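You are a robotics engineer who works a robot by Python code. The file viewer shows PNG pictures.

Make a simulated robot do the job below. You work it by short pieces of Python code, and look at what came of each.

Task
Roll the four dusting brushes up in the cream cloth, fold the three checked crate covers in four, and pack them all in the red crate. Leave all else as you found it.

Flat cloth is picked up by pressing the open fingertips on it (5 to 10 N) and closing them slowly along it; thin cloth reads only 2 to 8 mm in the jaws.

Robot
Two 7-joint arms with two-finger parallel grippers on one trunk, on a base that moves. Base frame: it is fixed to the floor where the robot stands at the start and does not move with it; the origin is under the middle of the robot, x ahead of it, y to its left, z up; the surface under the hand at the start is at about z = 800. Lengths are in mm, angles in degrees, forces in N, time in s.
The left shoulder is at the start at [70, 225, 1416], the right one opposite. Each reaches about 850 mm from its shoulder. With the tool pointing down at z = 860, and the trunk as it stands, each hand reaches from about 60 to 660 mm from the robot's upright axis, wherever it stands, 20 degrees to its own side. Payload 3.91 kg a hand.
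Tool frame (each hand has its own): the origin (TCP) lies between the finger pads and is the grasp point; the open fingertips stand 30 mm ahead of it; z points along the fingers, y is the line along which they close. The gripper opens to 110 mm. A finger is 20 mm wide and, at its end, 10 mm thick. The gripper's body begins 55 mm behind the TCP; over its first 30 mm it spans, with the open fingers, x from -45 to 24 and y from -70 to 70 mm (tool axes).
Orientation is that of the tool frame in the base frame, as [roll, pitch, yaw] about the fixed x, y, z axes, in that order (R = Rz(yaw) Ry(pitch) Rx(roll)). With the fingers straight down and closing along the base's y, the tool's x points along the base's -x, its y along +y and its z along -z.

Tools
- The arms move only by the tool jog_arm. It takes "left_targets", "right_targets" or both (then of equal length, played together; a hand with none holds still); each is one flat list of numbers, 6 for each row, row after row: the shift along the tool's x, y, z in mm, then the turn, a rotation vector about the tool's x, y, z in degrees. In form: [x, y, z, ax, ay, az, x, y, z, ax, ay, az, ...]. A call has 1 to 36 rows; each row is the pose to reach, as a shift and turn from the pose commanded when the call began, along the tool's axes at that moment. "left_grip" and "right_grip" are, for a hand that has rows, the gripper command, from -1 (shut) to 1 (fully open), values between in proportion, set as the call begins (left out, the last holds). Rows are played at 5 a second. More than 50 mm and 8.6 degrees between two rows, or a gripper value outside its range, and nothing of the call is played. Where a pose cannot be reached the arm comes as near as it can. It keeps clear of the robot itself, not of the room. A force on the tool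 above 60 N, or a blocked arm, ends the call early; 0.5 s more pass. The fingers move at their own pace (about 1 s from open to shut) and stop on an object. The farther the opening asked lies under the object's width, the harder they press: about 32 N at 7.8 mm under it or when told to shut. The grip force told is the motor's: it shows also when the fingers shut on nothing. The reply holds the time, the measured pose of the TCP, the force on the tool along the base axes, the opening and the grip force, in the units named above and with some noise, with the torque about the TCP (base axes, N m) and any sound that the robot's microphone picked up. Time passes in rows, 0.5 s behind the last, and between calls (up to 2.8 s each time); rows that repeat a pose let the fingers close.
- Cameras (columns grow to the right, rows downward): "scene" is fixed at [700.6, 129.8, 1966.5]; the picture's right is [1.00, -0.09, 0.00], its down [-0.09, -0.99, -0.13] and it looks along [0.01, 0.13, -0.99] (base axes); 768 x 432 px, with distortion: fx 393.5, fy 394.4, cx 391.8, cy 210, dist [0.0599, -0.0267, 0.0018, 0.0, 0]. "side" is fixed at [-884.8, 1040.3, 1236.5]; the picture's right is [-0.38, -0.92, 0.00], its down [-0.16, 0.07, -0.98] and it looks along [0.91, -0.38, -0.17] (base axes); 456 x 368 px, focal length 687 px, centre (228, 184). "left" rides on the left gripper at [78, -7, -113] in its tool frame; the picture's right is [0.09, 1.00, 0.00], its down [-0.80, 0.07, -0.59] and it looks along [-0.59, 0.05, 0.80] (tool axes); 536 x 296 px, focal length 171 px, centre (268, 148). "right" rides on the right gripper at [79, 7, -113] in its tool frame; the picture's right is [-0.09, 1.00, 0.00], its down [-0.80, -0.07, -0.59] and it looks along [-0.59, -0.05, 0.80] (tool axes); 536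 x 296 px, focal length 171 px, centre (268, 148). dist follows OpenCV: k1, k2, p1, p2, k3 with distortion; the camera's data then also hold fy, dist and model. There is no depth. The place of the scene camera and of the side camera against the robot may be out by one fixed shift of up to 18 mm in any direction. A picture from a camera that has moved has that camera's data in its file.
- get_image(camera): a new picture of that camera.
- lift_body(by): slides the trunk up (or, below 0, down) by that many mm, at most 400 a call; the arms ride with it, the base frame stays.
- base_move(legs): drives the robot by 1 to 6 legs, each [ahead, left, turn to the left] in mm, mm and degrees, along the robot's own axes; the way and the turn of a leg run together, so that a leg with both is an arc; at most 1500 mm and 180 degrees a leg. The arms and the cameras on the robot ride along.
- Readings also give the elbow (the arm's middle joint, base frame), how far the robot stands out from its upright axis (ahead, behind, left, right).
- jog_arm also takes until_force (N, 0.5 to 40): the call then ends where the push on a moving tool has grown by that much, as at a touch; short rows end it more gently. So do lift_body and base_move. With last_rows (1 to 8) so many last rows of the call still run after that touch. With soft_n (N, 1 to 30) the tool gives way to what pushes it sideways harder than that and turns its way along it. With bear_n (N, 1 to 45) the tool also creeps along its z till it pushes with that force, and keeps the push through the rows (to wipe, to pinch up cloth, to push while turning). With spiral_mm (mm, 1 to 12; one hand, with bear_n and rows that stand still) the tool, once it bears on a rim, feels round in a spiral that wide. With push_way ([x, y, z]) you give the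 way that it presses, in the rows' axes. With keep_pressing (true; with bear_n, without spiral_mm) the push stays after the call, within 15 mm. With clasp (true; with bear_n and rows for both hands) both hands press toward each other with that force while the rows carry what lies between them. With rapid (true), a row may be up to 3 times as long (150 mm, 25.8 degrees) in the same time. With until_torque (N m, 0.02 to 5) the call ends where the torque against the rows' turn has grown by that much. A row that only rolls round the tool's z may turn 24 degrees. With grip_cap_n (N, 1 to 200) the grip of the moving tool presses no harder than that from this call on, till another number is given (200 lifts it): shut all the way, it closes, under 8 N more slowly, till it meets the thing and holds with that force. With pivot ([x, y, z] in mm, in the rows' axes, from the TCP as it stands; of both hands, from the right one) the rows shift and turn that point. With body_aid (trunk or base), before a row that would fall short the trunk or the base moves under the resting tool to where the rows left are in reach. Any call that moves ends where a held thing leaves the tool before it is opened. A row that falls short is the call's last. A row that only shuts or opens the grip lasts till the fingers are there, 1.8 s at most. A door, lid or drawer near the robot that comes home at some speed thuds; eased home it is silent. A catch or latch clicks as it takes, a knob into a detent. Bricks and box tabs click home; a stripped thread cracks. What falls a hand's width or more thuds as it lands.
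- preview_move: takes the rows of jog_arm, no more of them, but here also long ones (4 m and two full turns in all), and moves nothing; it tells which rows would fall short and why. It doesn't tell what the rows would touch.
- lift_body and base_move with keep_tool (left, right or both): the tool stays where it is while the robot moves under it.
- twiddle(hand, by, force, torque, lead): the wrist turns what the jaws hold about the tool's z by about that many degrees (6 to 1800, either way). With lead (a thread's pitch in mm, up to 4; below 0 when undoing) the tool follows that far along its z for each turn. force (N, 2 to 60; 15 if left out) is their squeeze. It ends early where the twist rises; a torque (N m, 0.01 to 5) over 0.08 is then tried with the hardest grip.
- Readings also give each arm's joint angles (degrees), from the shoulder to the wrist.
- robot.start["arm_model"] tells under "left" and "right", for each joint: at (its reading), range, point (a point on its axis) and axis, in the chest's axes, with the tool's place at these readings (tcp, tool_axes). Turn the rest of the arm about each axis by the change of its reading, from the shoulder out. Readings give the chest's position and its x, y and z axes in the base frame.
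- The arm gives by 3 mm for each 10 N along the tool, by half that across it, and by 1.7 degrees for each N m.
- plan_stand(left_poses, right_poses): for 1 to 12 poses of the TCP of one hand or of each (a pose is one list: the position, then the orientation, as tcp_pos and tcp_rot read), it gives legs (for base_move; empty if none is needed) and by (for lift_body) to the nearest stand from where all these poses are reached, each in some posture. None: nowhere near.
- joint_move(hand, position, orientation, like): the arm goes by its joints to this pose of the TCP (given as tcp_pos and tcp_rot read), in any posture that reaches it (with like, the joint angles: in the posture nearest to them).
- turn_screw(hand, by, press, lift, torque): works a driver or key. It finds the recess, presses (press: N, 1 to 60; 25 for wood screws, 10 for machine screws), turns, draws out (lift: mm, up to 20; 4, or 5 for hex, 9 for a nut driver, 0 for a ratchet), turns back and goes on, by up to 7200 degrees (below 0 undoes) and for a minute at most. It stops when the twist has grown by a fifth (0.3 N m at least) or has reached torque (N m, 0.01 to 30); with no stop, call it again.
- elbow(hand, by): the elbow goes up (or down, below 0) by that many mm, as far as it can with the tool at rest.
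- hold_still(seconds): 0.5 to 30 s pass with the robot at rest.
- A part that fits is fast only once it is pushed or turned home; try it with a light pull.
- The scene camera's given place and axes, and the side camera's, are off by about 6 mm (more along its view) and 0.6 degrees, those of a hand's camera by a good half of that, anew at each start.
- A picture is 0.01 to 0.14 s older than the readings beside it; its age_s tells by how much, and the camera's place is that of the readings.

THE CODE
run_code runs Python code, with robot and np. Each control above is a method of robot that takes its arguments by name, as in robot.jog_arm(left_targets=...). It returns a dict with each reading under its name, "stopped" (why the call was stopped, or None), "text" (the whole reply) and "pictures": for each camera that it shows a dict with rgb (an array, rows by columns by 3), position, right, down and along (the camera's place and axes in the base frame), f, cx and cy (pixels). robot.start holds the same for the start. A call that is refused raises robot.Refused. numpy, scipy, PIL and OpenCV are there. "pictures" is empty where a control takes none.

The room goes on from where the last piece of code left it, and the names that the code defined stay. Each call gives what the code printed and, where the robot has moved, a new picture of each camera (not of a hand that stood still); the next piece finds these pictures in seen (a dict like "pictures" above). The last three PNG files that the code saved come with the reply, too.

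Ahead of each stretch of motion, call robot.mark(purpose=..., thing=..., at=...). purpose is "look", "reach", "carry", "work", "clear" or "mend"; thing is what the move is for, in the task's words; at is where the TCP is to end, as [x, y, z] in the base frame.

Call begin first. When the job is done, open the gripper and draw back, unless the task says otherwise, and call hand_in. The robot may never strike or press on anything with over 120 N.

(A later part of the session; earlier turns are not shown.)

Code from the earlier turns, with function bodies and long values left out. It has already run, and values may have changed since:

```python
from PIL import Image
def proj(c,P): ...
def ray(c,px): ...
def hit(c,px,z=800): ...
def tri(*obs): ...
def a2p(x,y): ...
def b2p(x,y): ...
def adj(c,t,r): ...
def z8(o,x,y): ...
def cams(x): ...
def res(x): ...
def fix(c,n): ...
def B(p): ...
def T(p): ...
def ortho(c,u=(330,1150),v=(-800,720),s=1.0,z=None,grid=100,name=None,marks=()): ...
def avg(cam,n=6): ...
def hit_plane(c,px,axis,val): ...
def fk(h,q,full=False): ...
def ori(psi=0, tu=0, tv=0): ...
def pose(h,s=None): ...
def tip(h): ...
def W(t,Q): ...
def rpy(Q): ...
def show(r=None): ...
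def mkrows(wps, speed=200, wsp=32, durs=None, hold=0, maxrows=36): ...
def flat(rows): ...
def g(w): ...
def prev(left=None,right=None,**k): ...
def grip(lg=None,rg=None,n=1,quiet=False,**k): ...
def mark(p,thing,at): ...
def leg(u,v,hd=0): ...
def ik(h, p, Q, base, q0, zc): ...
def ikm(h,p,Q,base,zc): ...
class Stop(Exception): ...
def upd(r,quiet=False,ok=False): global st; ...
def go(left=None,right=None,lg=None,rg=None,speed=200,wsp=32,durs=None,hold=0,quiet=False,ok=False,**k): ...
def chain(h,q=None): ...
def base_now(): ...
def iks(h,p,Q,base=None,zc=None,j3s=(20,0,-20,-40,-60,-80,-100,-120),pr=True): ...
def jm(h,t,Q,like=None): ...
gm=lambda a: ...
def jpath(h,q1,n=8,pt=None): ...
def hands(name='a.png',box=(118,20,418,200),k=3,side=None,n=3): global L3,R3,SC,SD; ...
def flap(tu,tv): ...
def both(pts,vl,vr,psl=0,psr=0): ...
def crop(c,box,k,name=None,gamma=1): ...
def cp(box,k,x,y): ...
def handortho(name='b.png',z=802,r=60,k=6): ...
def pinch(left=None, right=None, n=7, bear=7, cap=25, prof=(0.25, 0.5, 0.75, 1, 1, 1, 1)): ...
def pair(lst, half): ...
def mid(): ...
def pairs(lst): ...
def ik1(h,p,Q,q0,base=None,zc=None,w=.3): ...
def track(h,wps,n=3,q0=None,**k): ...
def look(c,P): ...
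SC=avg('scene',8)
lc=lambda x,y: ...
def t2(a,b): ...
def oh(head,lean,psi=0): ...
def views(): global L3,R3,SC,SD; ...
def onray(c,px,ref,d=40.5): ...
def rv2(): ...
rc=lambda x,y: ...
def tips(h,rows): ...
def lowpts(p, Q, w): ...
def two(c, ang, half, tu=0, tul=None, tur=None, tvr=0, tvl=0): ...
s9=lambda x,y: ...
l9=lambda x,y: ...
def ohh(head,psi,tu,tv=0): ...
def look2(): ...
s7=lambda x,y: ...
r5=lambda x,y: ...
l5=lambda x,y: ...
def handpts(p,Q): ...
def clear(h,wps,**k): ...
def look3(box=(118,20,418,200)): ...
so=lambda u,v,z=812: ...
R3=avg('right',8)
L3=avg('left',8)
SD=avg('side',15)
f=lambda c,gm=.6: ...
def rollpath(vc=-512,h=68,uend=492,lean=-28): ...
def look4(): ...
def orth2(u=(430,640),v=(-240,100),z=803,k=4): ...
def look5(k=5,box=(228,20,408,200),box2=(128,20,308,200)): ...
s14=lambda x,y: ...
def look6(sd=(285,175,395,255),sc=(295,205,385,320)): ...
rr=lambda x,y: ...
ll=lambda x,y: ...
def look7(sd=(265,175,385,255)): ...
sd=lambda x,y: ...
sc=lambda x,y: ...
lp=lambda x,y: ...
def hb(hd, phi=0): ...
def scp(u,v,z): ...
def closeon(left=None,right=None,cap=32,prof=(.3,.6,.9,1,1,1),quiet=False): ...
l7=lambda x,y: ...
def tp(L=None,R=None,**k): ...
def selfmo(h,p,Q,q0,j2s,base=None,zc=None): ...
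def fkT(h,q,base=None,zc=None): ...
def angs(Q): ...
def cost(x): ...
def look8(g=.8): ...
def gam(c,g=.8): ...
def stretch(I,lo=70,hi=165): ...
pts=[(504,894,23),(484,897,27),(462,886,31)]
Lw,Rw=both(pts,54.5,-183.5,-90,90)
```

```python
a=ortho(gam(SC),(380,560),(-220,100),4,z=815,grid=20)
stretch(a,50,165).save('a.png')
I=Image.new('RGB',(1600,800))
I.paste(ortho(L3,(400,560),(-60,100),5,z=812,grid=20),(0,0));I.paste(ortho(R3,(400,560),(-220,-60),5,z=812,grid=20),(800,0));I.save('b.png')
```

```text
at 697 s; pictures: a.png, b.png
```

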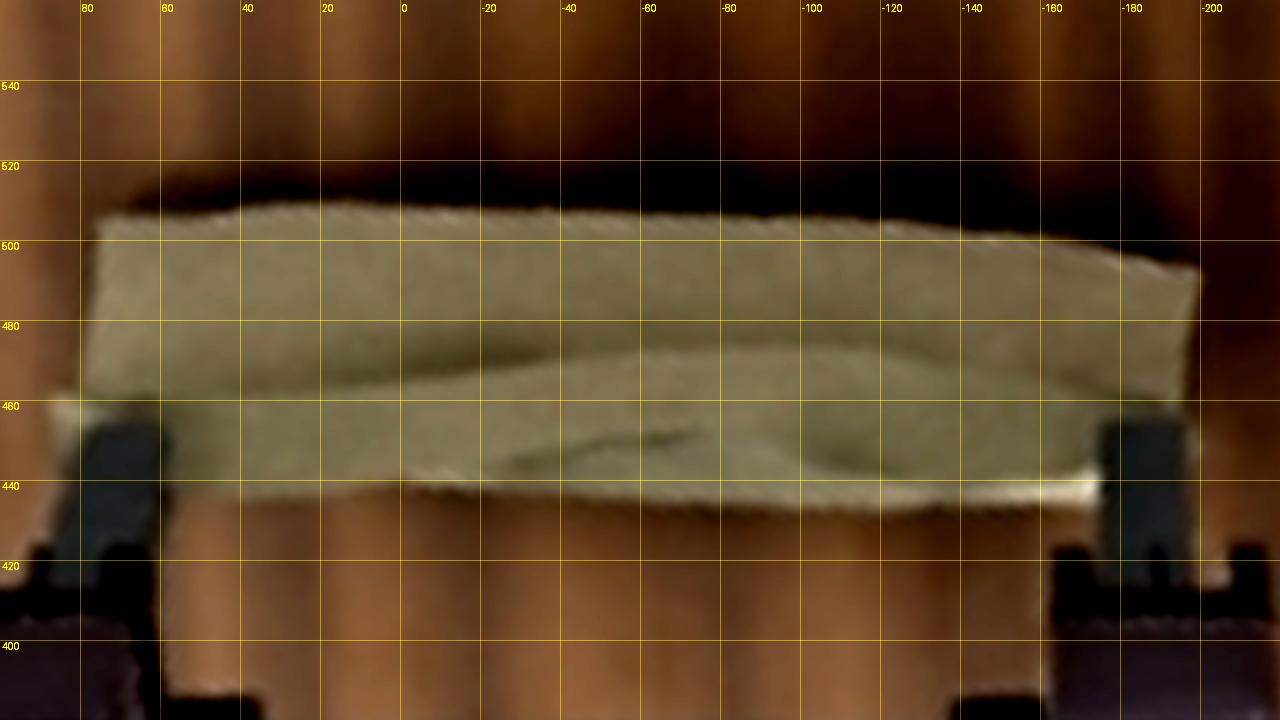

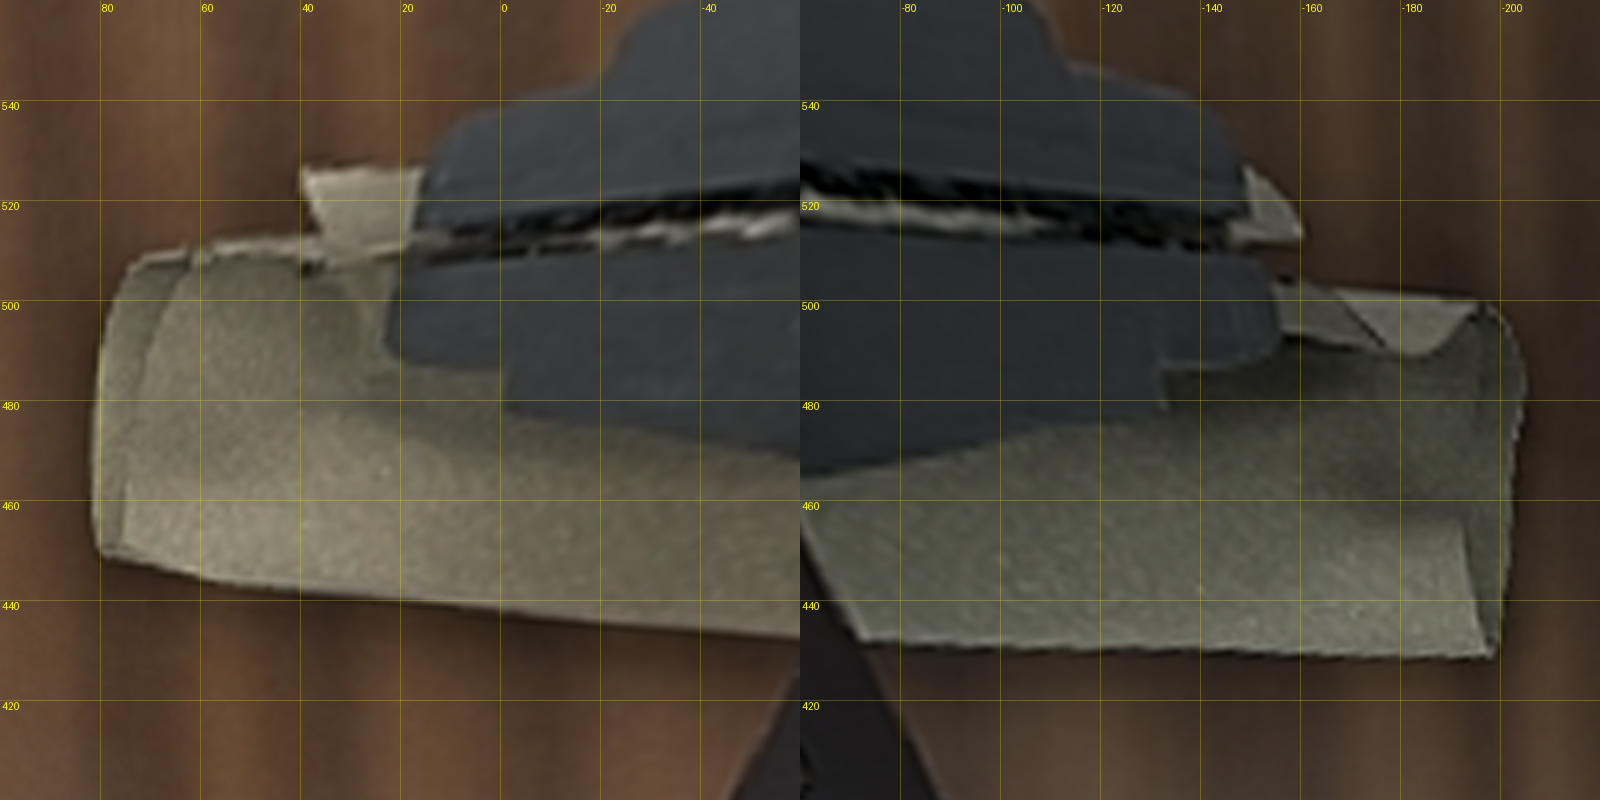

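```python
pts=[(495,884,23),(540,868,12),(572,838,5),(586,812,1),(588,805,0)]
Lw,Rw=both(pts,54,-183,-90,90)
mark('mend','cream cloth tail',Lw[-1][0])
go(Lw,Rw,durs=[.45,.4,.35,.35,.35],quiet=True)
pts=[(590,805,0),(600,808,0),(598,828,0),(565,842,2),(528,836,2)]
Lw,Rw=both(pts,56,-184,-90,90)
go(Lw,Rw,lg=42,rg=42,durs=[.45,.35,.3,.35,.5])
look8()
handortho('b.png',z=804,r=60,k=6)
```

```text
left tip [527.7  56.  836.2] z [   3    0 -100] x [  0 100   0] w 41.8 gf 0.1 F [ 2.5 -2.7 -0.7] q [  72   29 -117   88  -53  -16   59] elb [ 433.  275. 1297.]
right tip [ 526.9 -183.6  836.8] z [   3    0 -100] x [   0 -100    0] w 42.0 gf 0.1 F [1.9 0.9 0.3] q [  9   7 -18  83 -71 -80  -2] elb [ 239. -334. 1096.]
t 702.6 base [108.2 -77. ] -0.3 chest z 1388.2 stopped None
["left joints allow a turn about the tool's z of: [250.0, -130.0]", "right joints allow a turn about the tool's z of: [290.0, -250.0]", 'stops so far: 4']
at 703 s; pictures: scene, right, left, side, a.png, h.png, b.png
```

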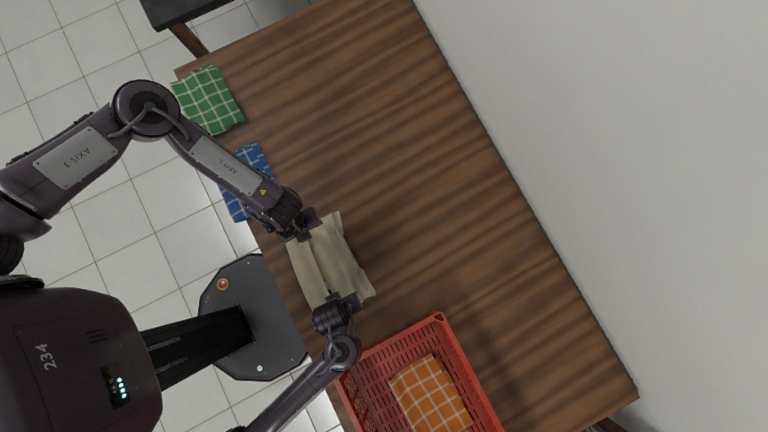

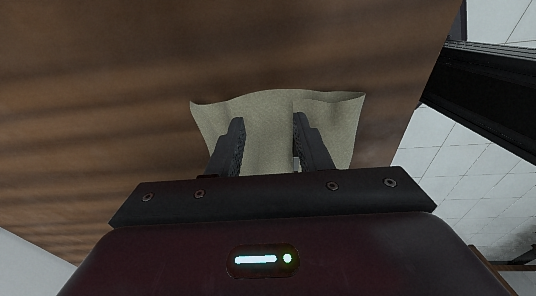

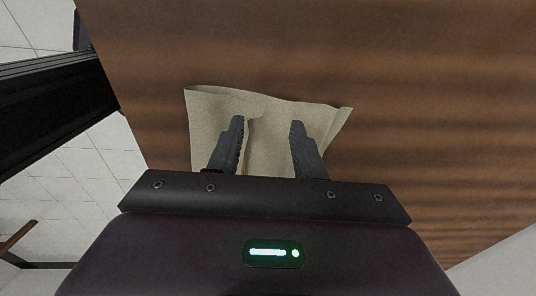

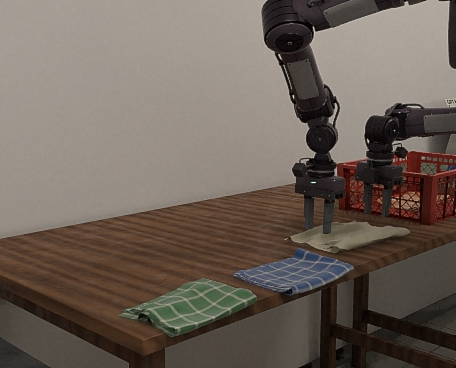

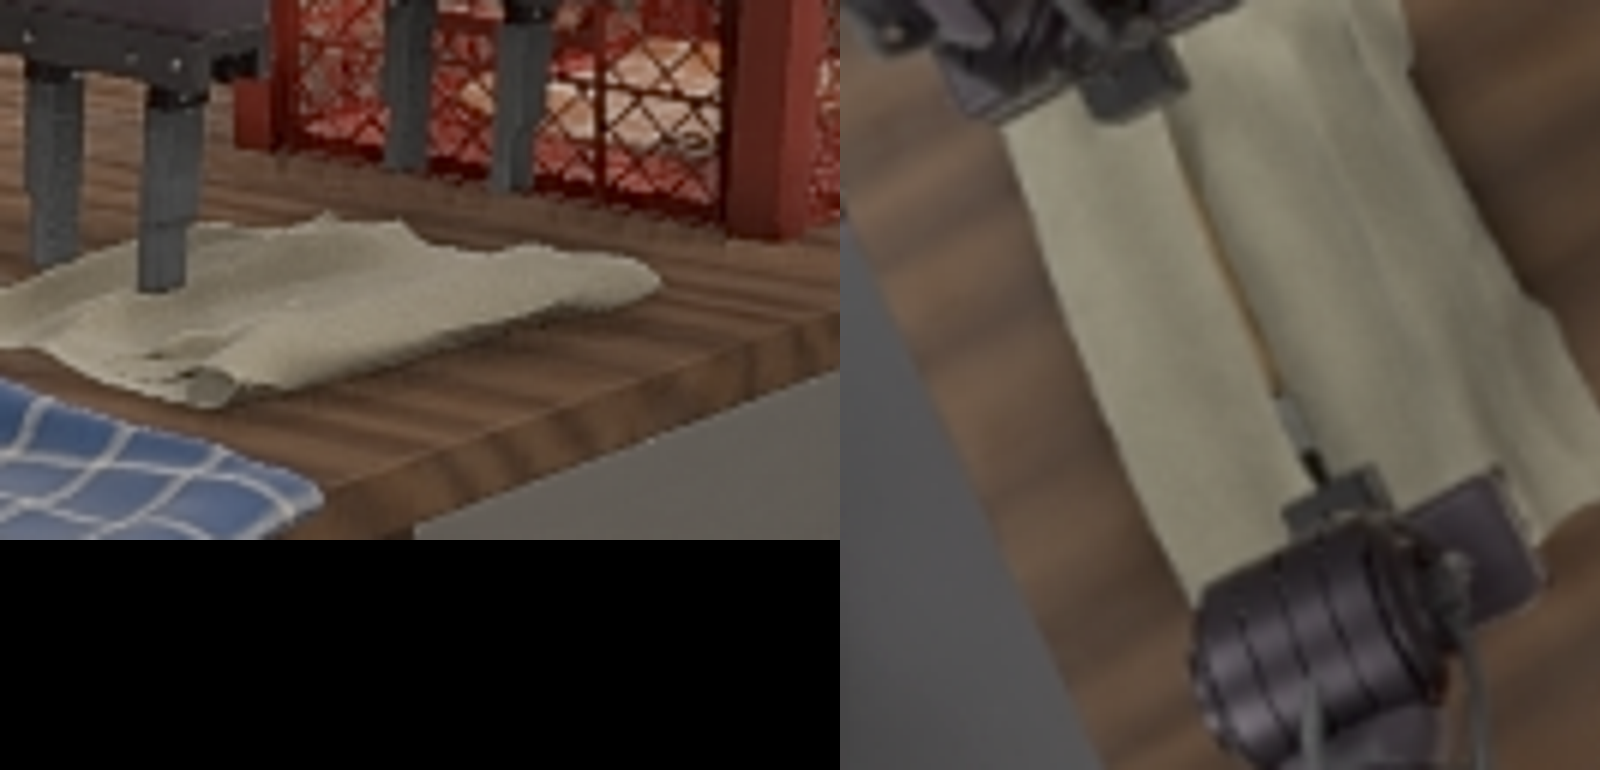

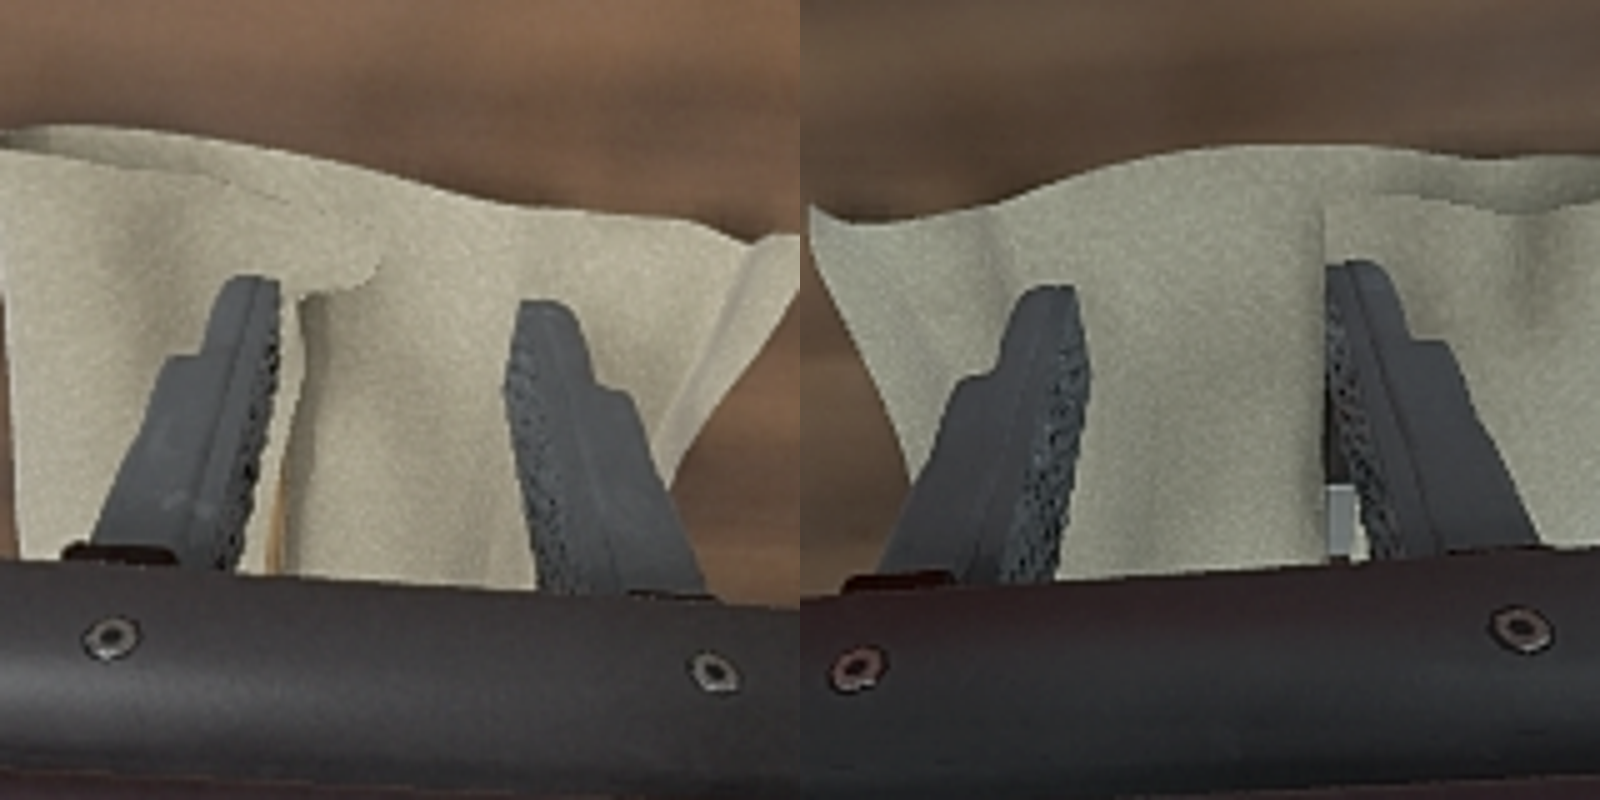

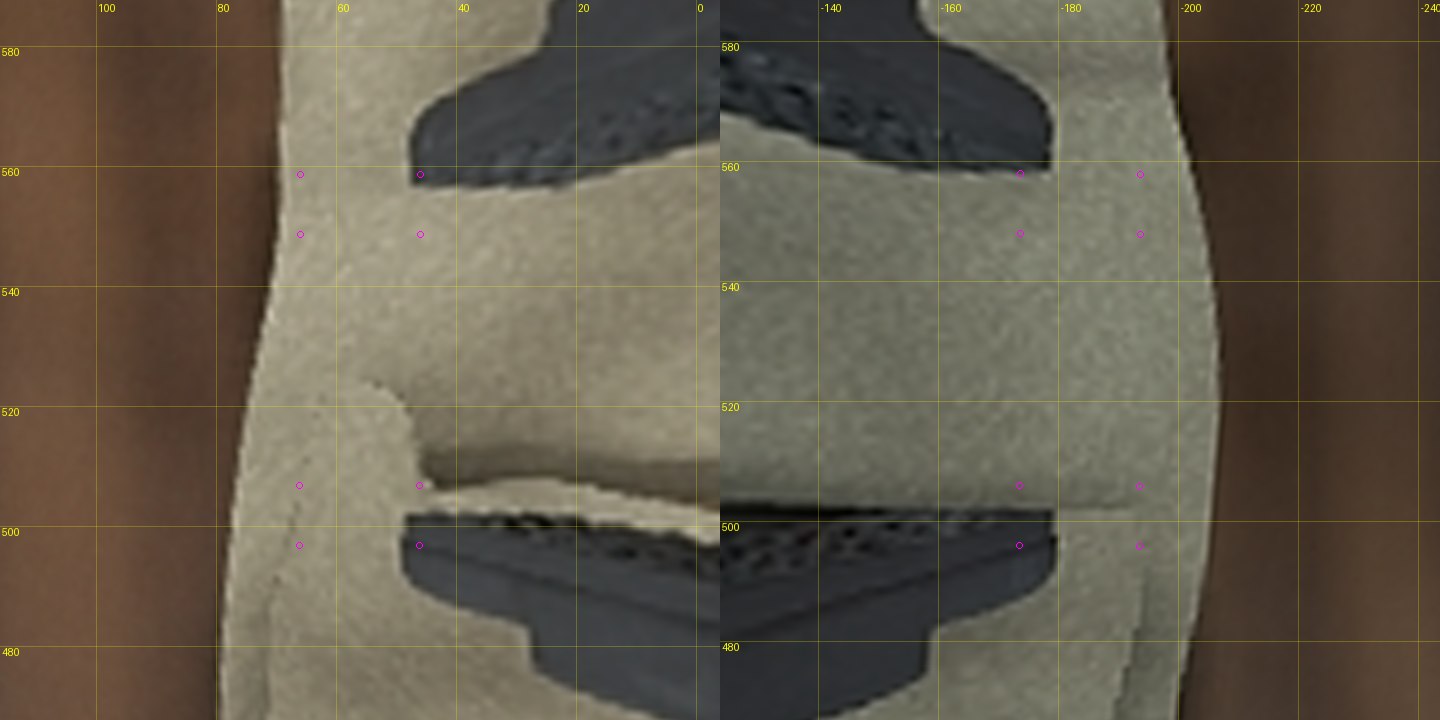

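```python
stretch(ortho(gam(SC),(400,640),(-220,100),4,z=812,grid=20),50,165).save('c.png')
mark('reach','cream cloth hem and tail',(528,56,845))
go([W((528,56.5,815),ori(-90))],[W((512.5,-183,815),ori(90))],lg=46,rg=46,durs=[.6])
views();handortho('b.png',z=803,r=60,k=6)
```

```text
left tip [528.1  55.4 815.4] z [   0    0 -100] x [  0 100   0] w 46.0 gf 0.1 F [ 2.9 -1.8 -0.2] q [  70   27 -117   83  -52  -14   56] elb [ 432.  266. 1285.]
right tip [ 513.1 -183.4  815. ] z [   1    0 -100] x [   1 -100    0] w 46.2 gf 0.0 F [0.7 1.  0.4] q [  8  10 -22  81 -66 -76  -4] elb [ 236. -348. 1098.]
t 703.6 base [108.2 -77. ] -0.3 chest z 1388.2 stopped None
["left joints allow a turn about the tool's z of: [240.0, -300.0]", "right joints allow a turn about the tool's z of: [260.0, -250.0]", 'stops so far: 4']
at 704 s; pictures: scene, right, left, side, c.png, b.png
```

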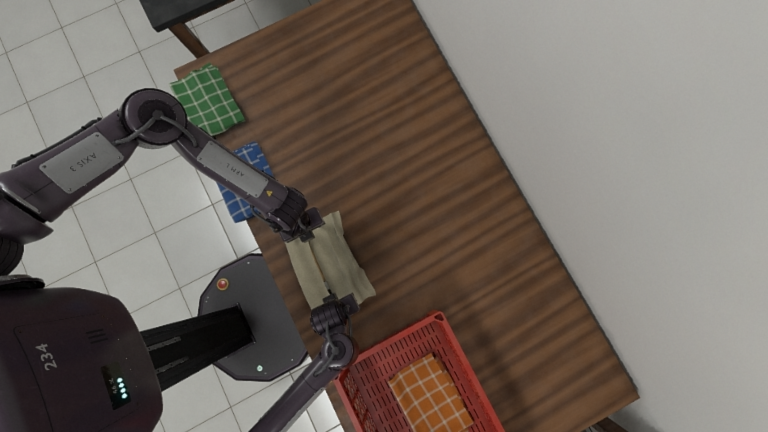

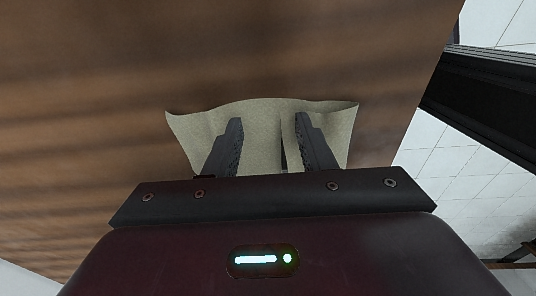

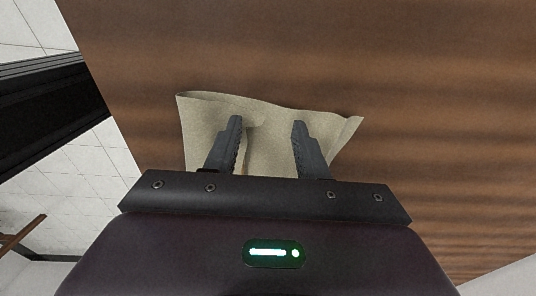

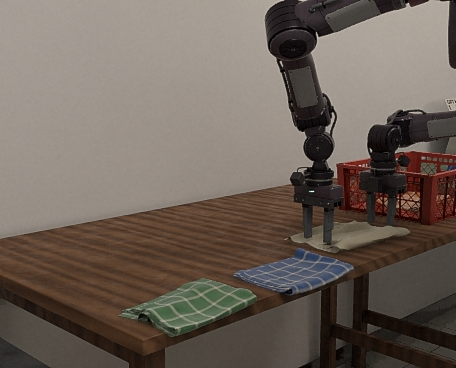

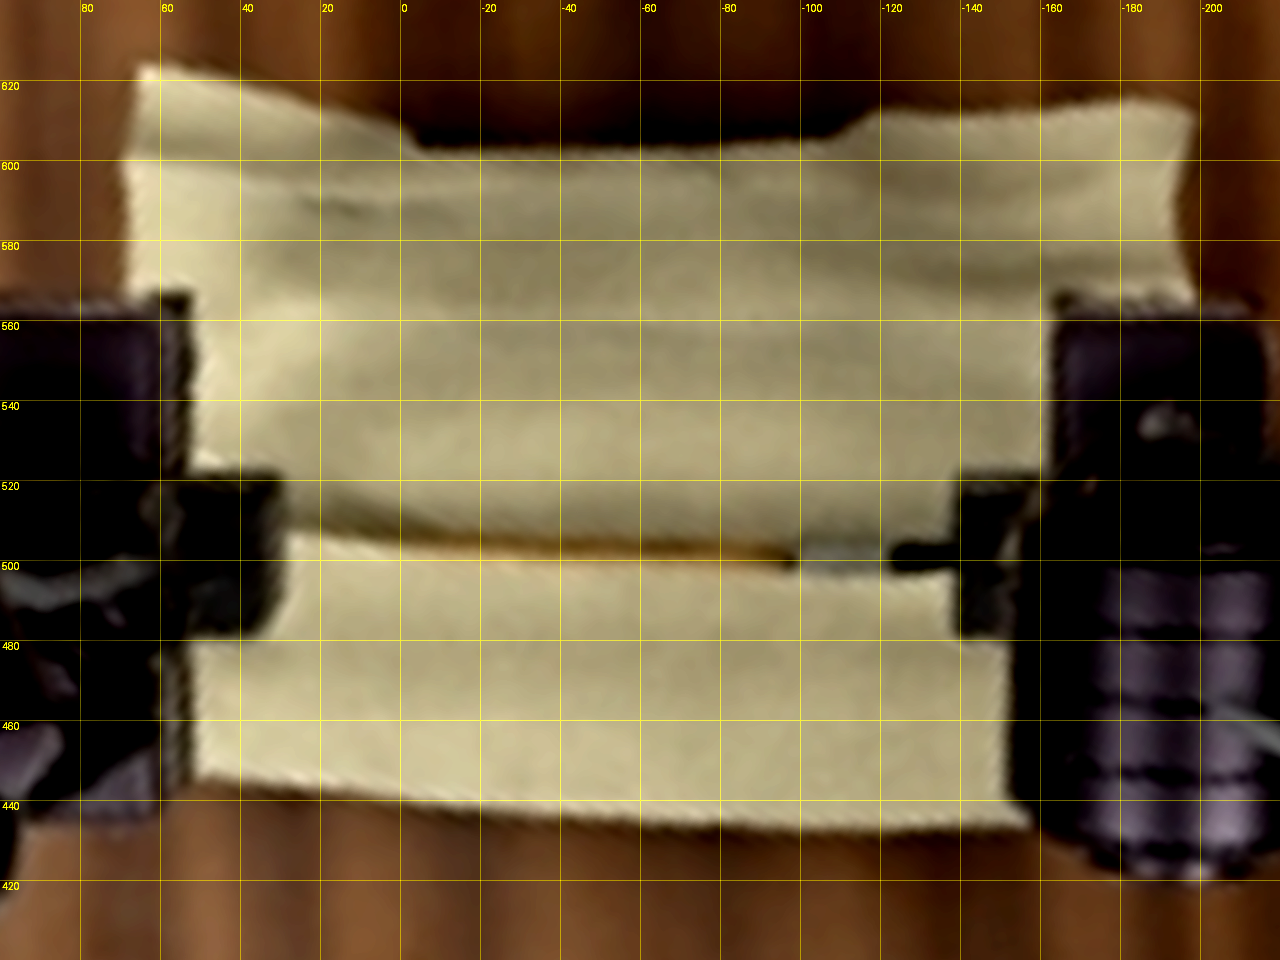

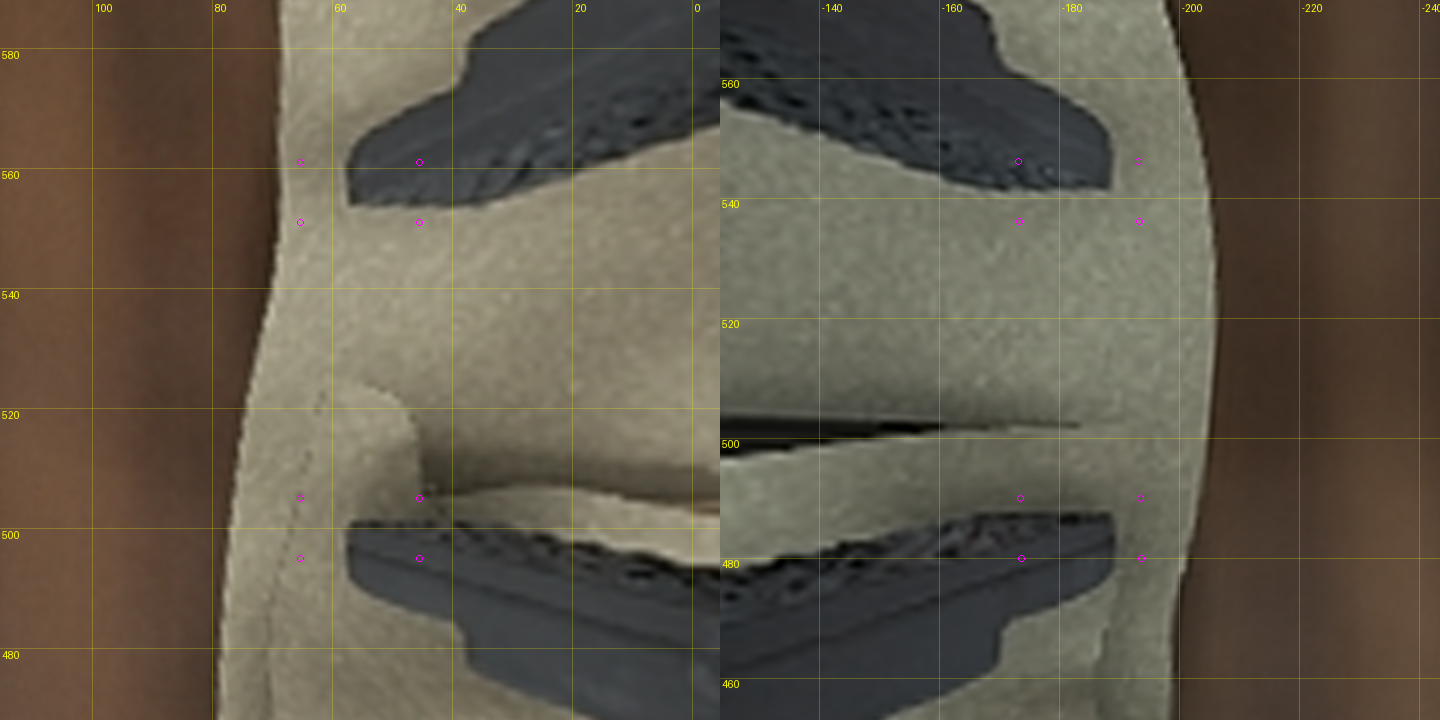

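```python
go([W((527,55,806),ori(-90)),W((526.5,55,800),ori(-90))],[W((511.5,-183,806),ori(90)),W((511,-183,799.5),ori(90))],durs=[.35,.45],quiet=True)
mark('work','gather the brushes in the cream cloth',(507,55,830))
pinch(left=(-19,0),right=(-19,0),bear=8,cap=32)
look8()
stretch(ortho(gam(SC),(400,640),(-220,100),4,z=812,grid=20),50,165).save('c.png')
```

```text
left tip [508.1  54.3 802.5] z [   0    0 -100] x [  0 100   0] w 0.0 gf 21.9 F [ 4.4 -3.6  8.8] q [  68   27 -117   84  -50  -16   57] elb [ 428.  268. 1275.]
right tip [ 492.  -182.9  801.5] z [   0    0 -100] x [   0 -100    0] w 8.1 gf 3.6 F [1.7 1.9 7.9] q [  6  13 -25  82 -63 -74  -3] elb [ 225. -359. 1098.]
t 706.6 base [108.1 -77. ] -0.3 chest z 1388.3 stopped None
["left joints allow a turn about the tool's z of: [240.0, -290.0]", "right joints allow a turn about the tool's z of: [240.0, -250.0]", 'stops so far: 4']
at 707 s; pictures: scene, right, left, side, a.png, h.png, c.png
```

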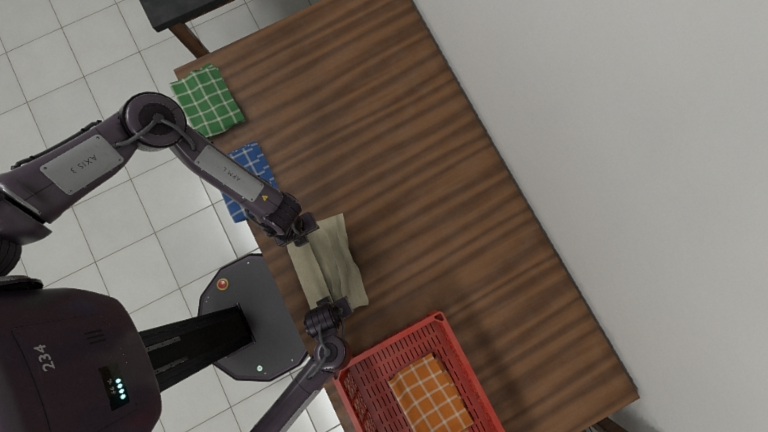

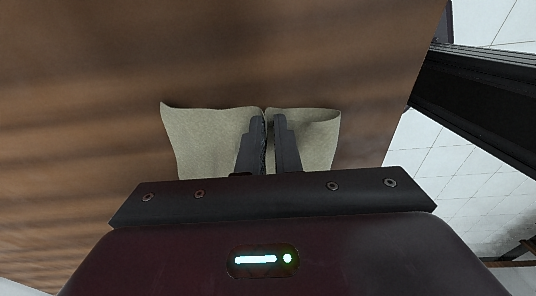

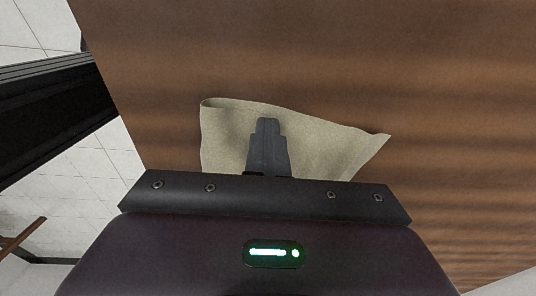

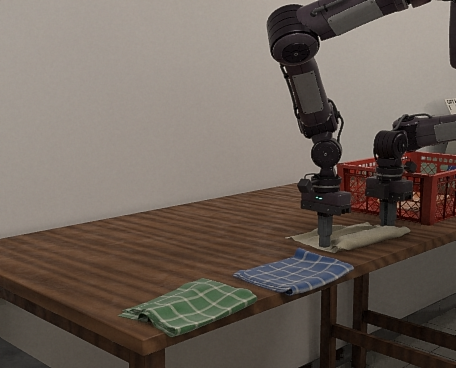

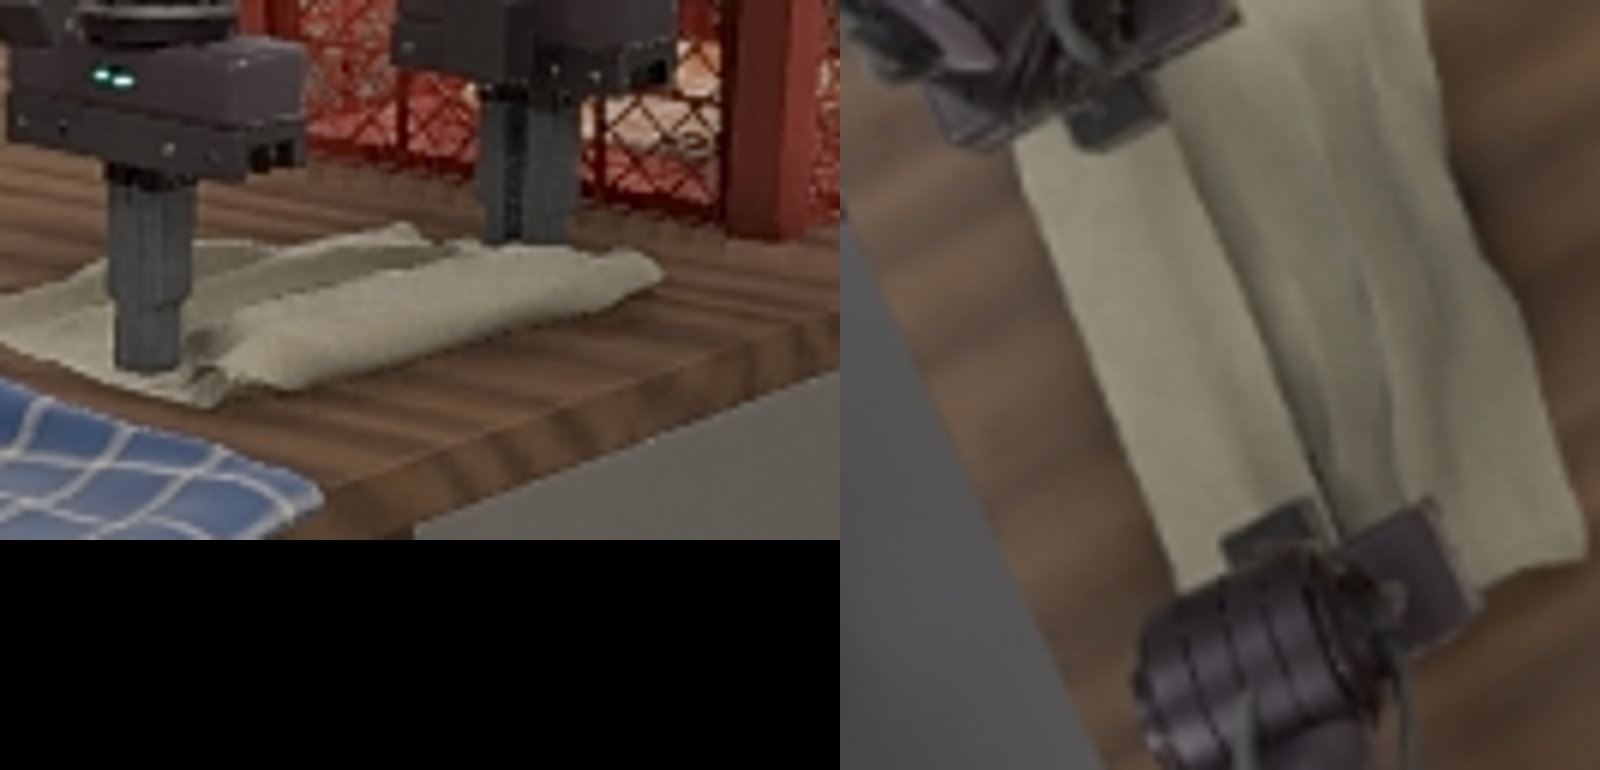

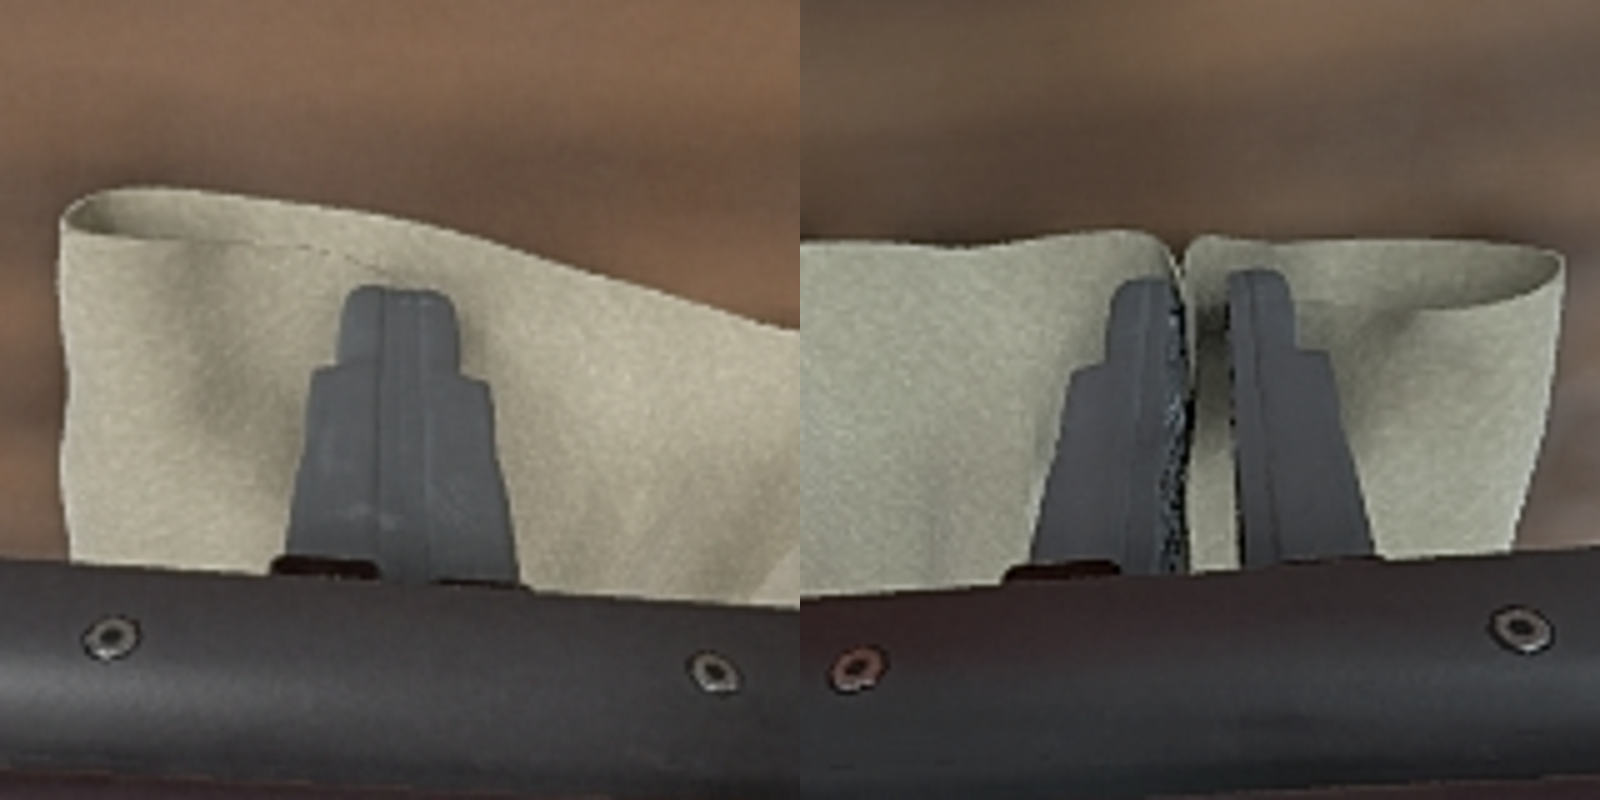

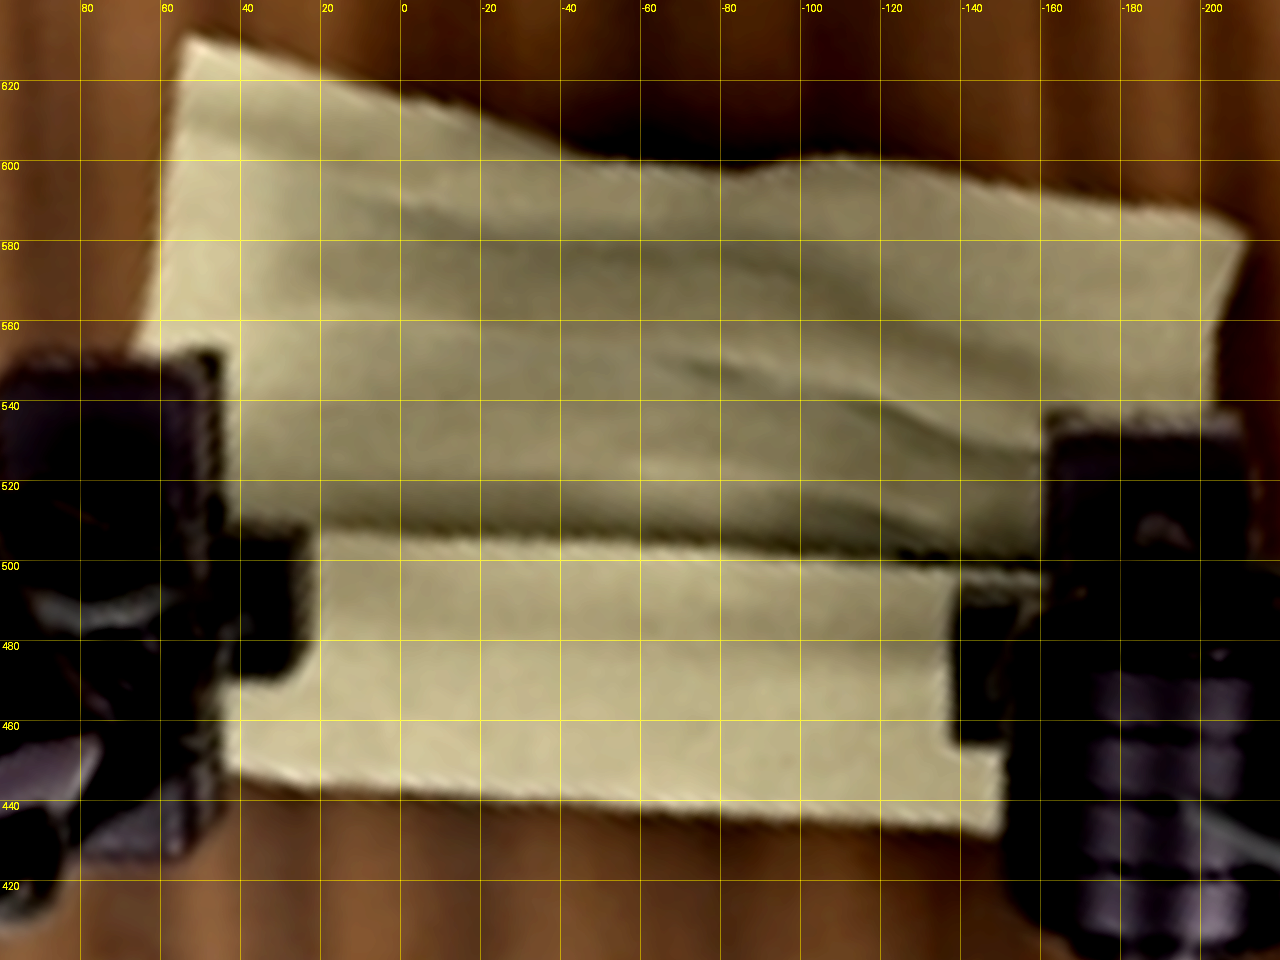

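```python
mark('mend','cream cloth hem and tail',(527,54,842))
grip(rg=0,n=1,quiet=True,grip_cap_n=200)
go([W((510,54.3,810),ori(-90,-1)),W((526,54,812),ori(-90,-3))],None,lg=46,durs=[.35,.55])
look8();handortho('b.png',z=803,r=60,k=6)
```

```text
left tip [526.1  55.1 807.6] z [  -6    0 -100] x [  0 100   0] w 45.8 gf 0.1 F [ 1.4 -4.  -1.1] q [  68   25 -116   78  -54  -10   54] elb [ 434.  257. 1277.]
right tip [ 492.3 -183.   801.5] z [   0    0 -100] x [   0 -100    0] w 7.9 gf 3.0 F [1.5 1.5 7.9] q [  6  13 -25  82 -63 -74  -3] elb [ 225. -359. 1098.]
t 709.2 base [108.2 -77. ] -0.3 chest z 1388.2 stopped None
["left joints allow a turn about the tool's z of: [240.0, -300.0]", 'stops so far: 4']
at 709 s; pictures: scene, left, side, a.png, h.png, b.png
```

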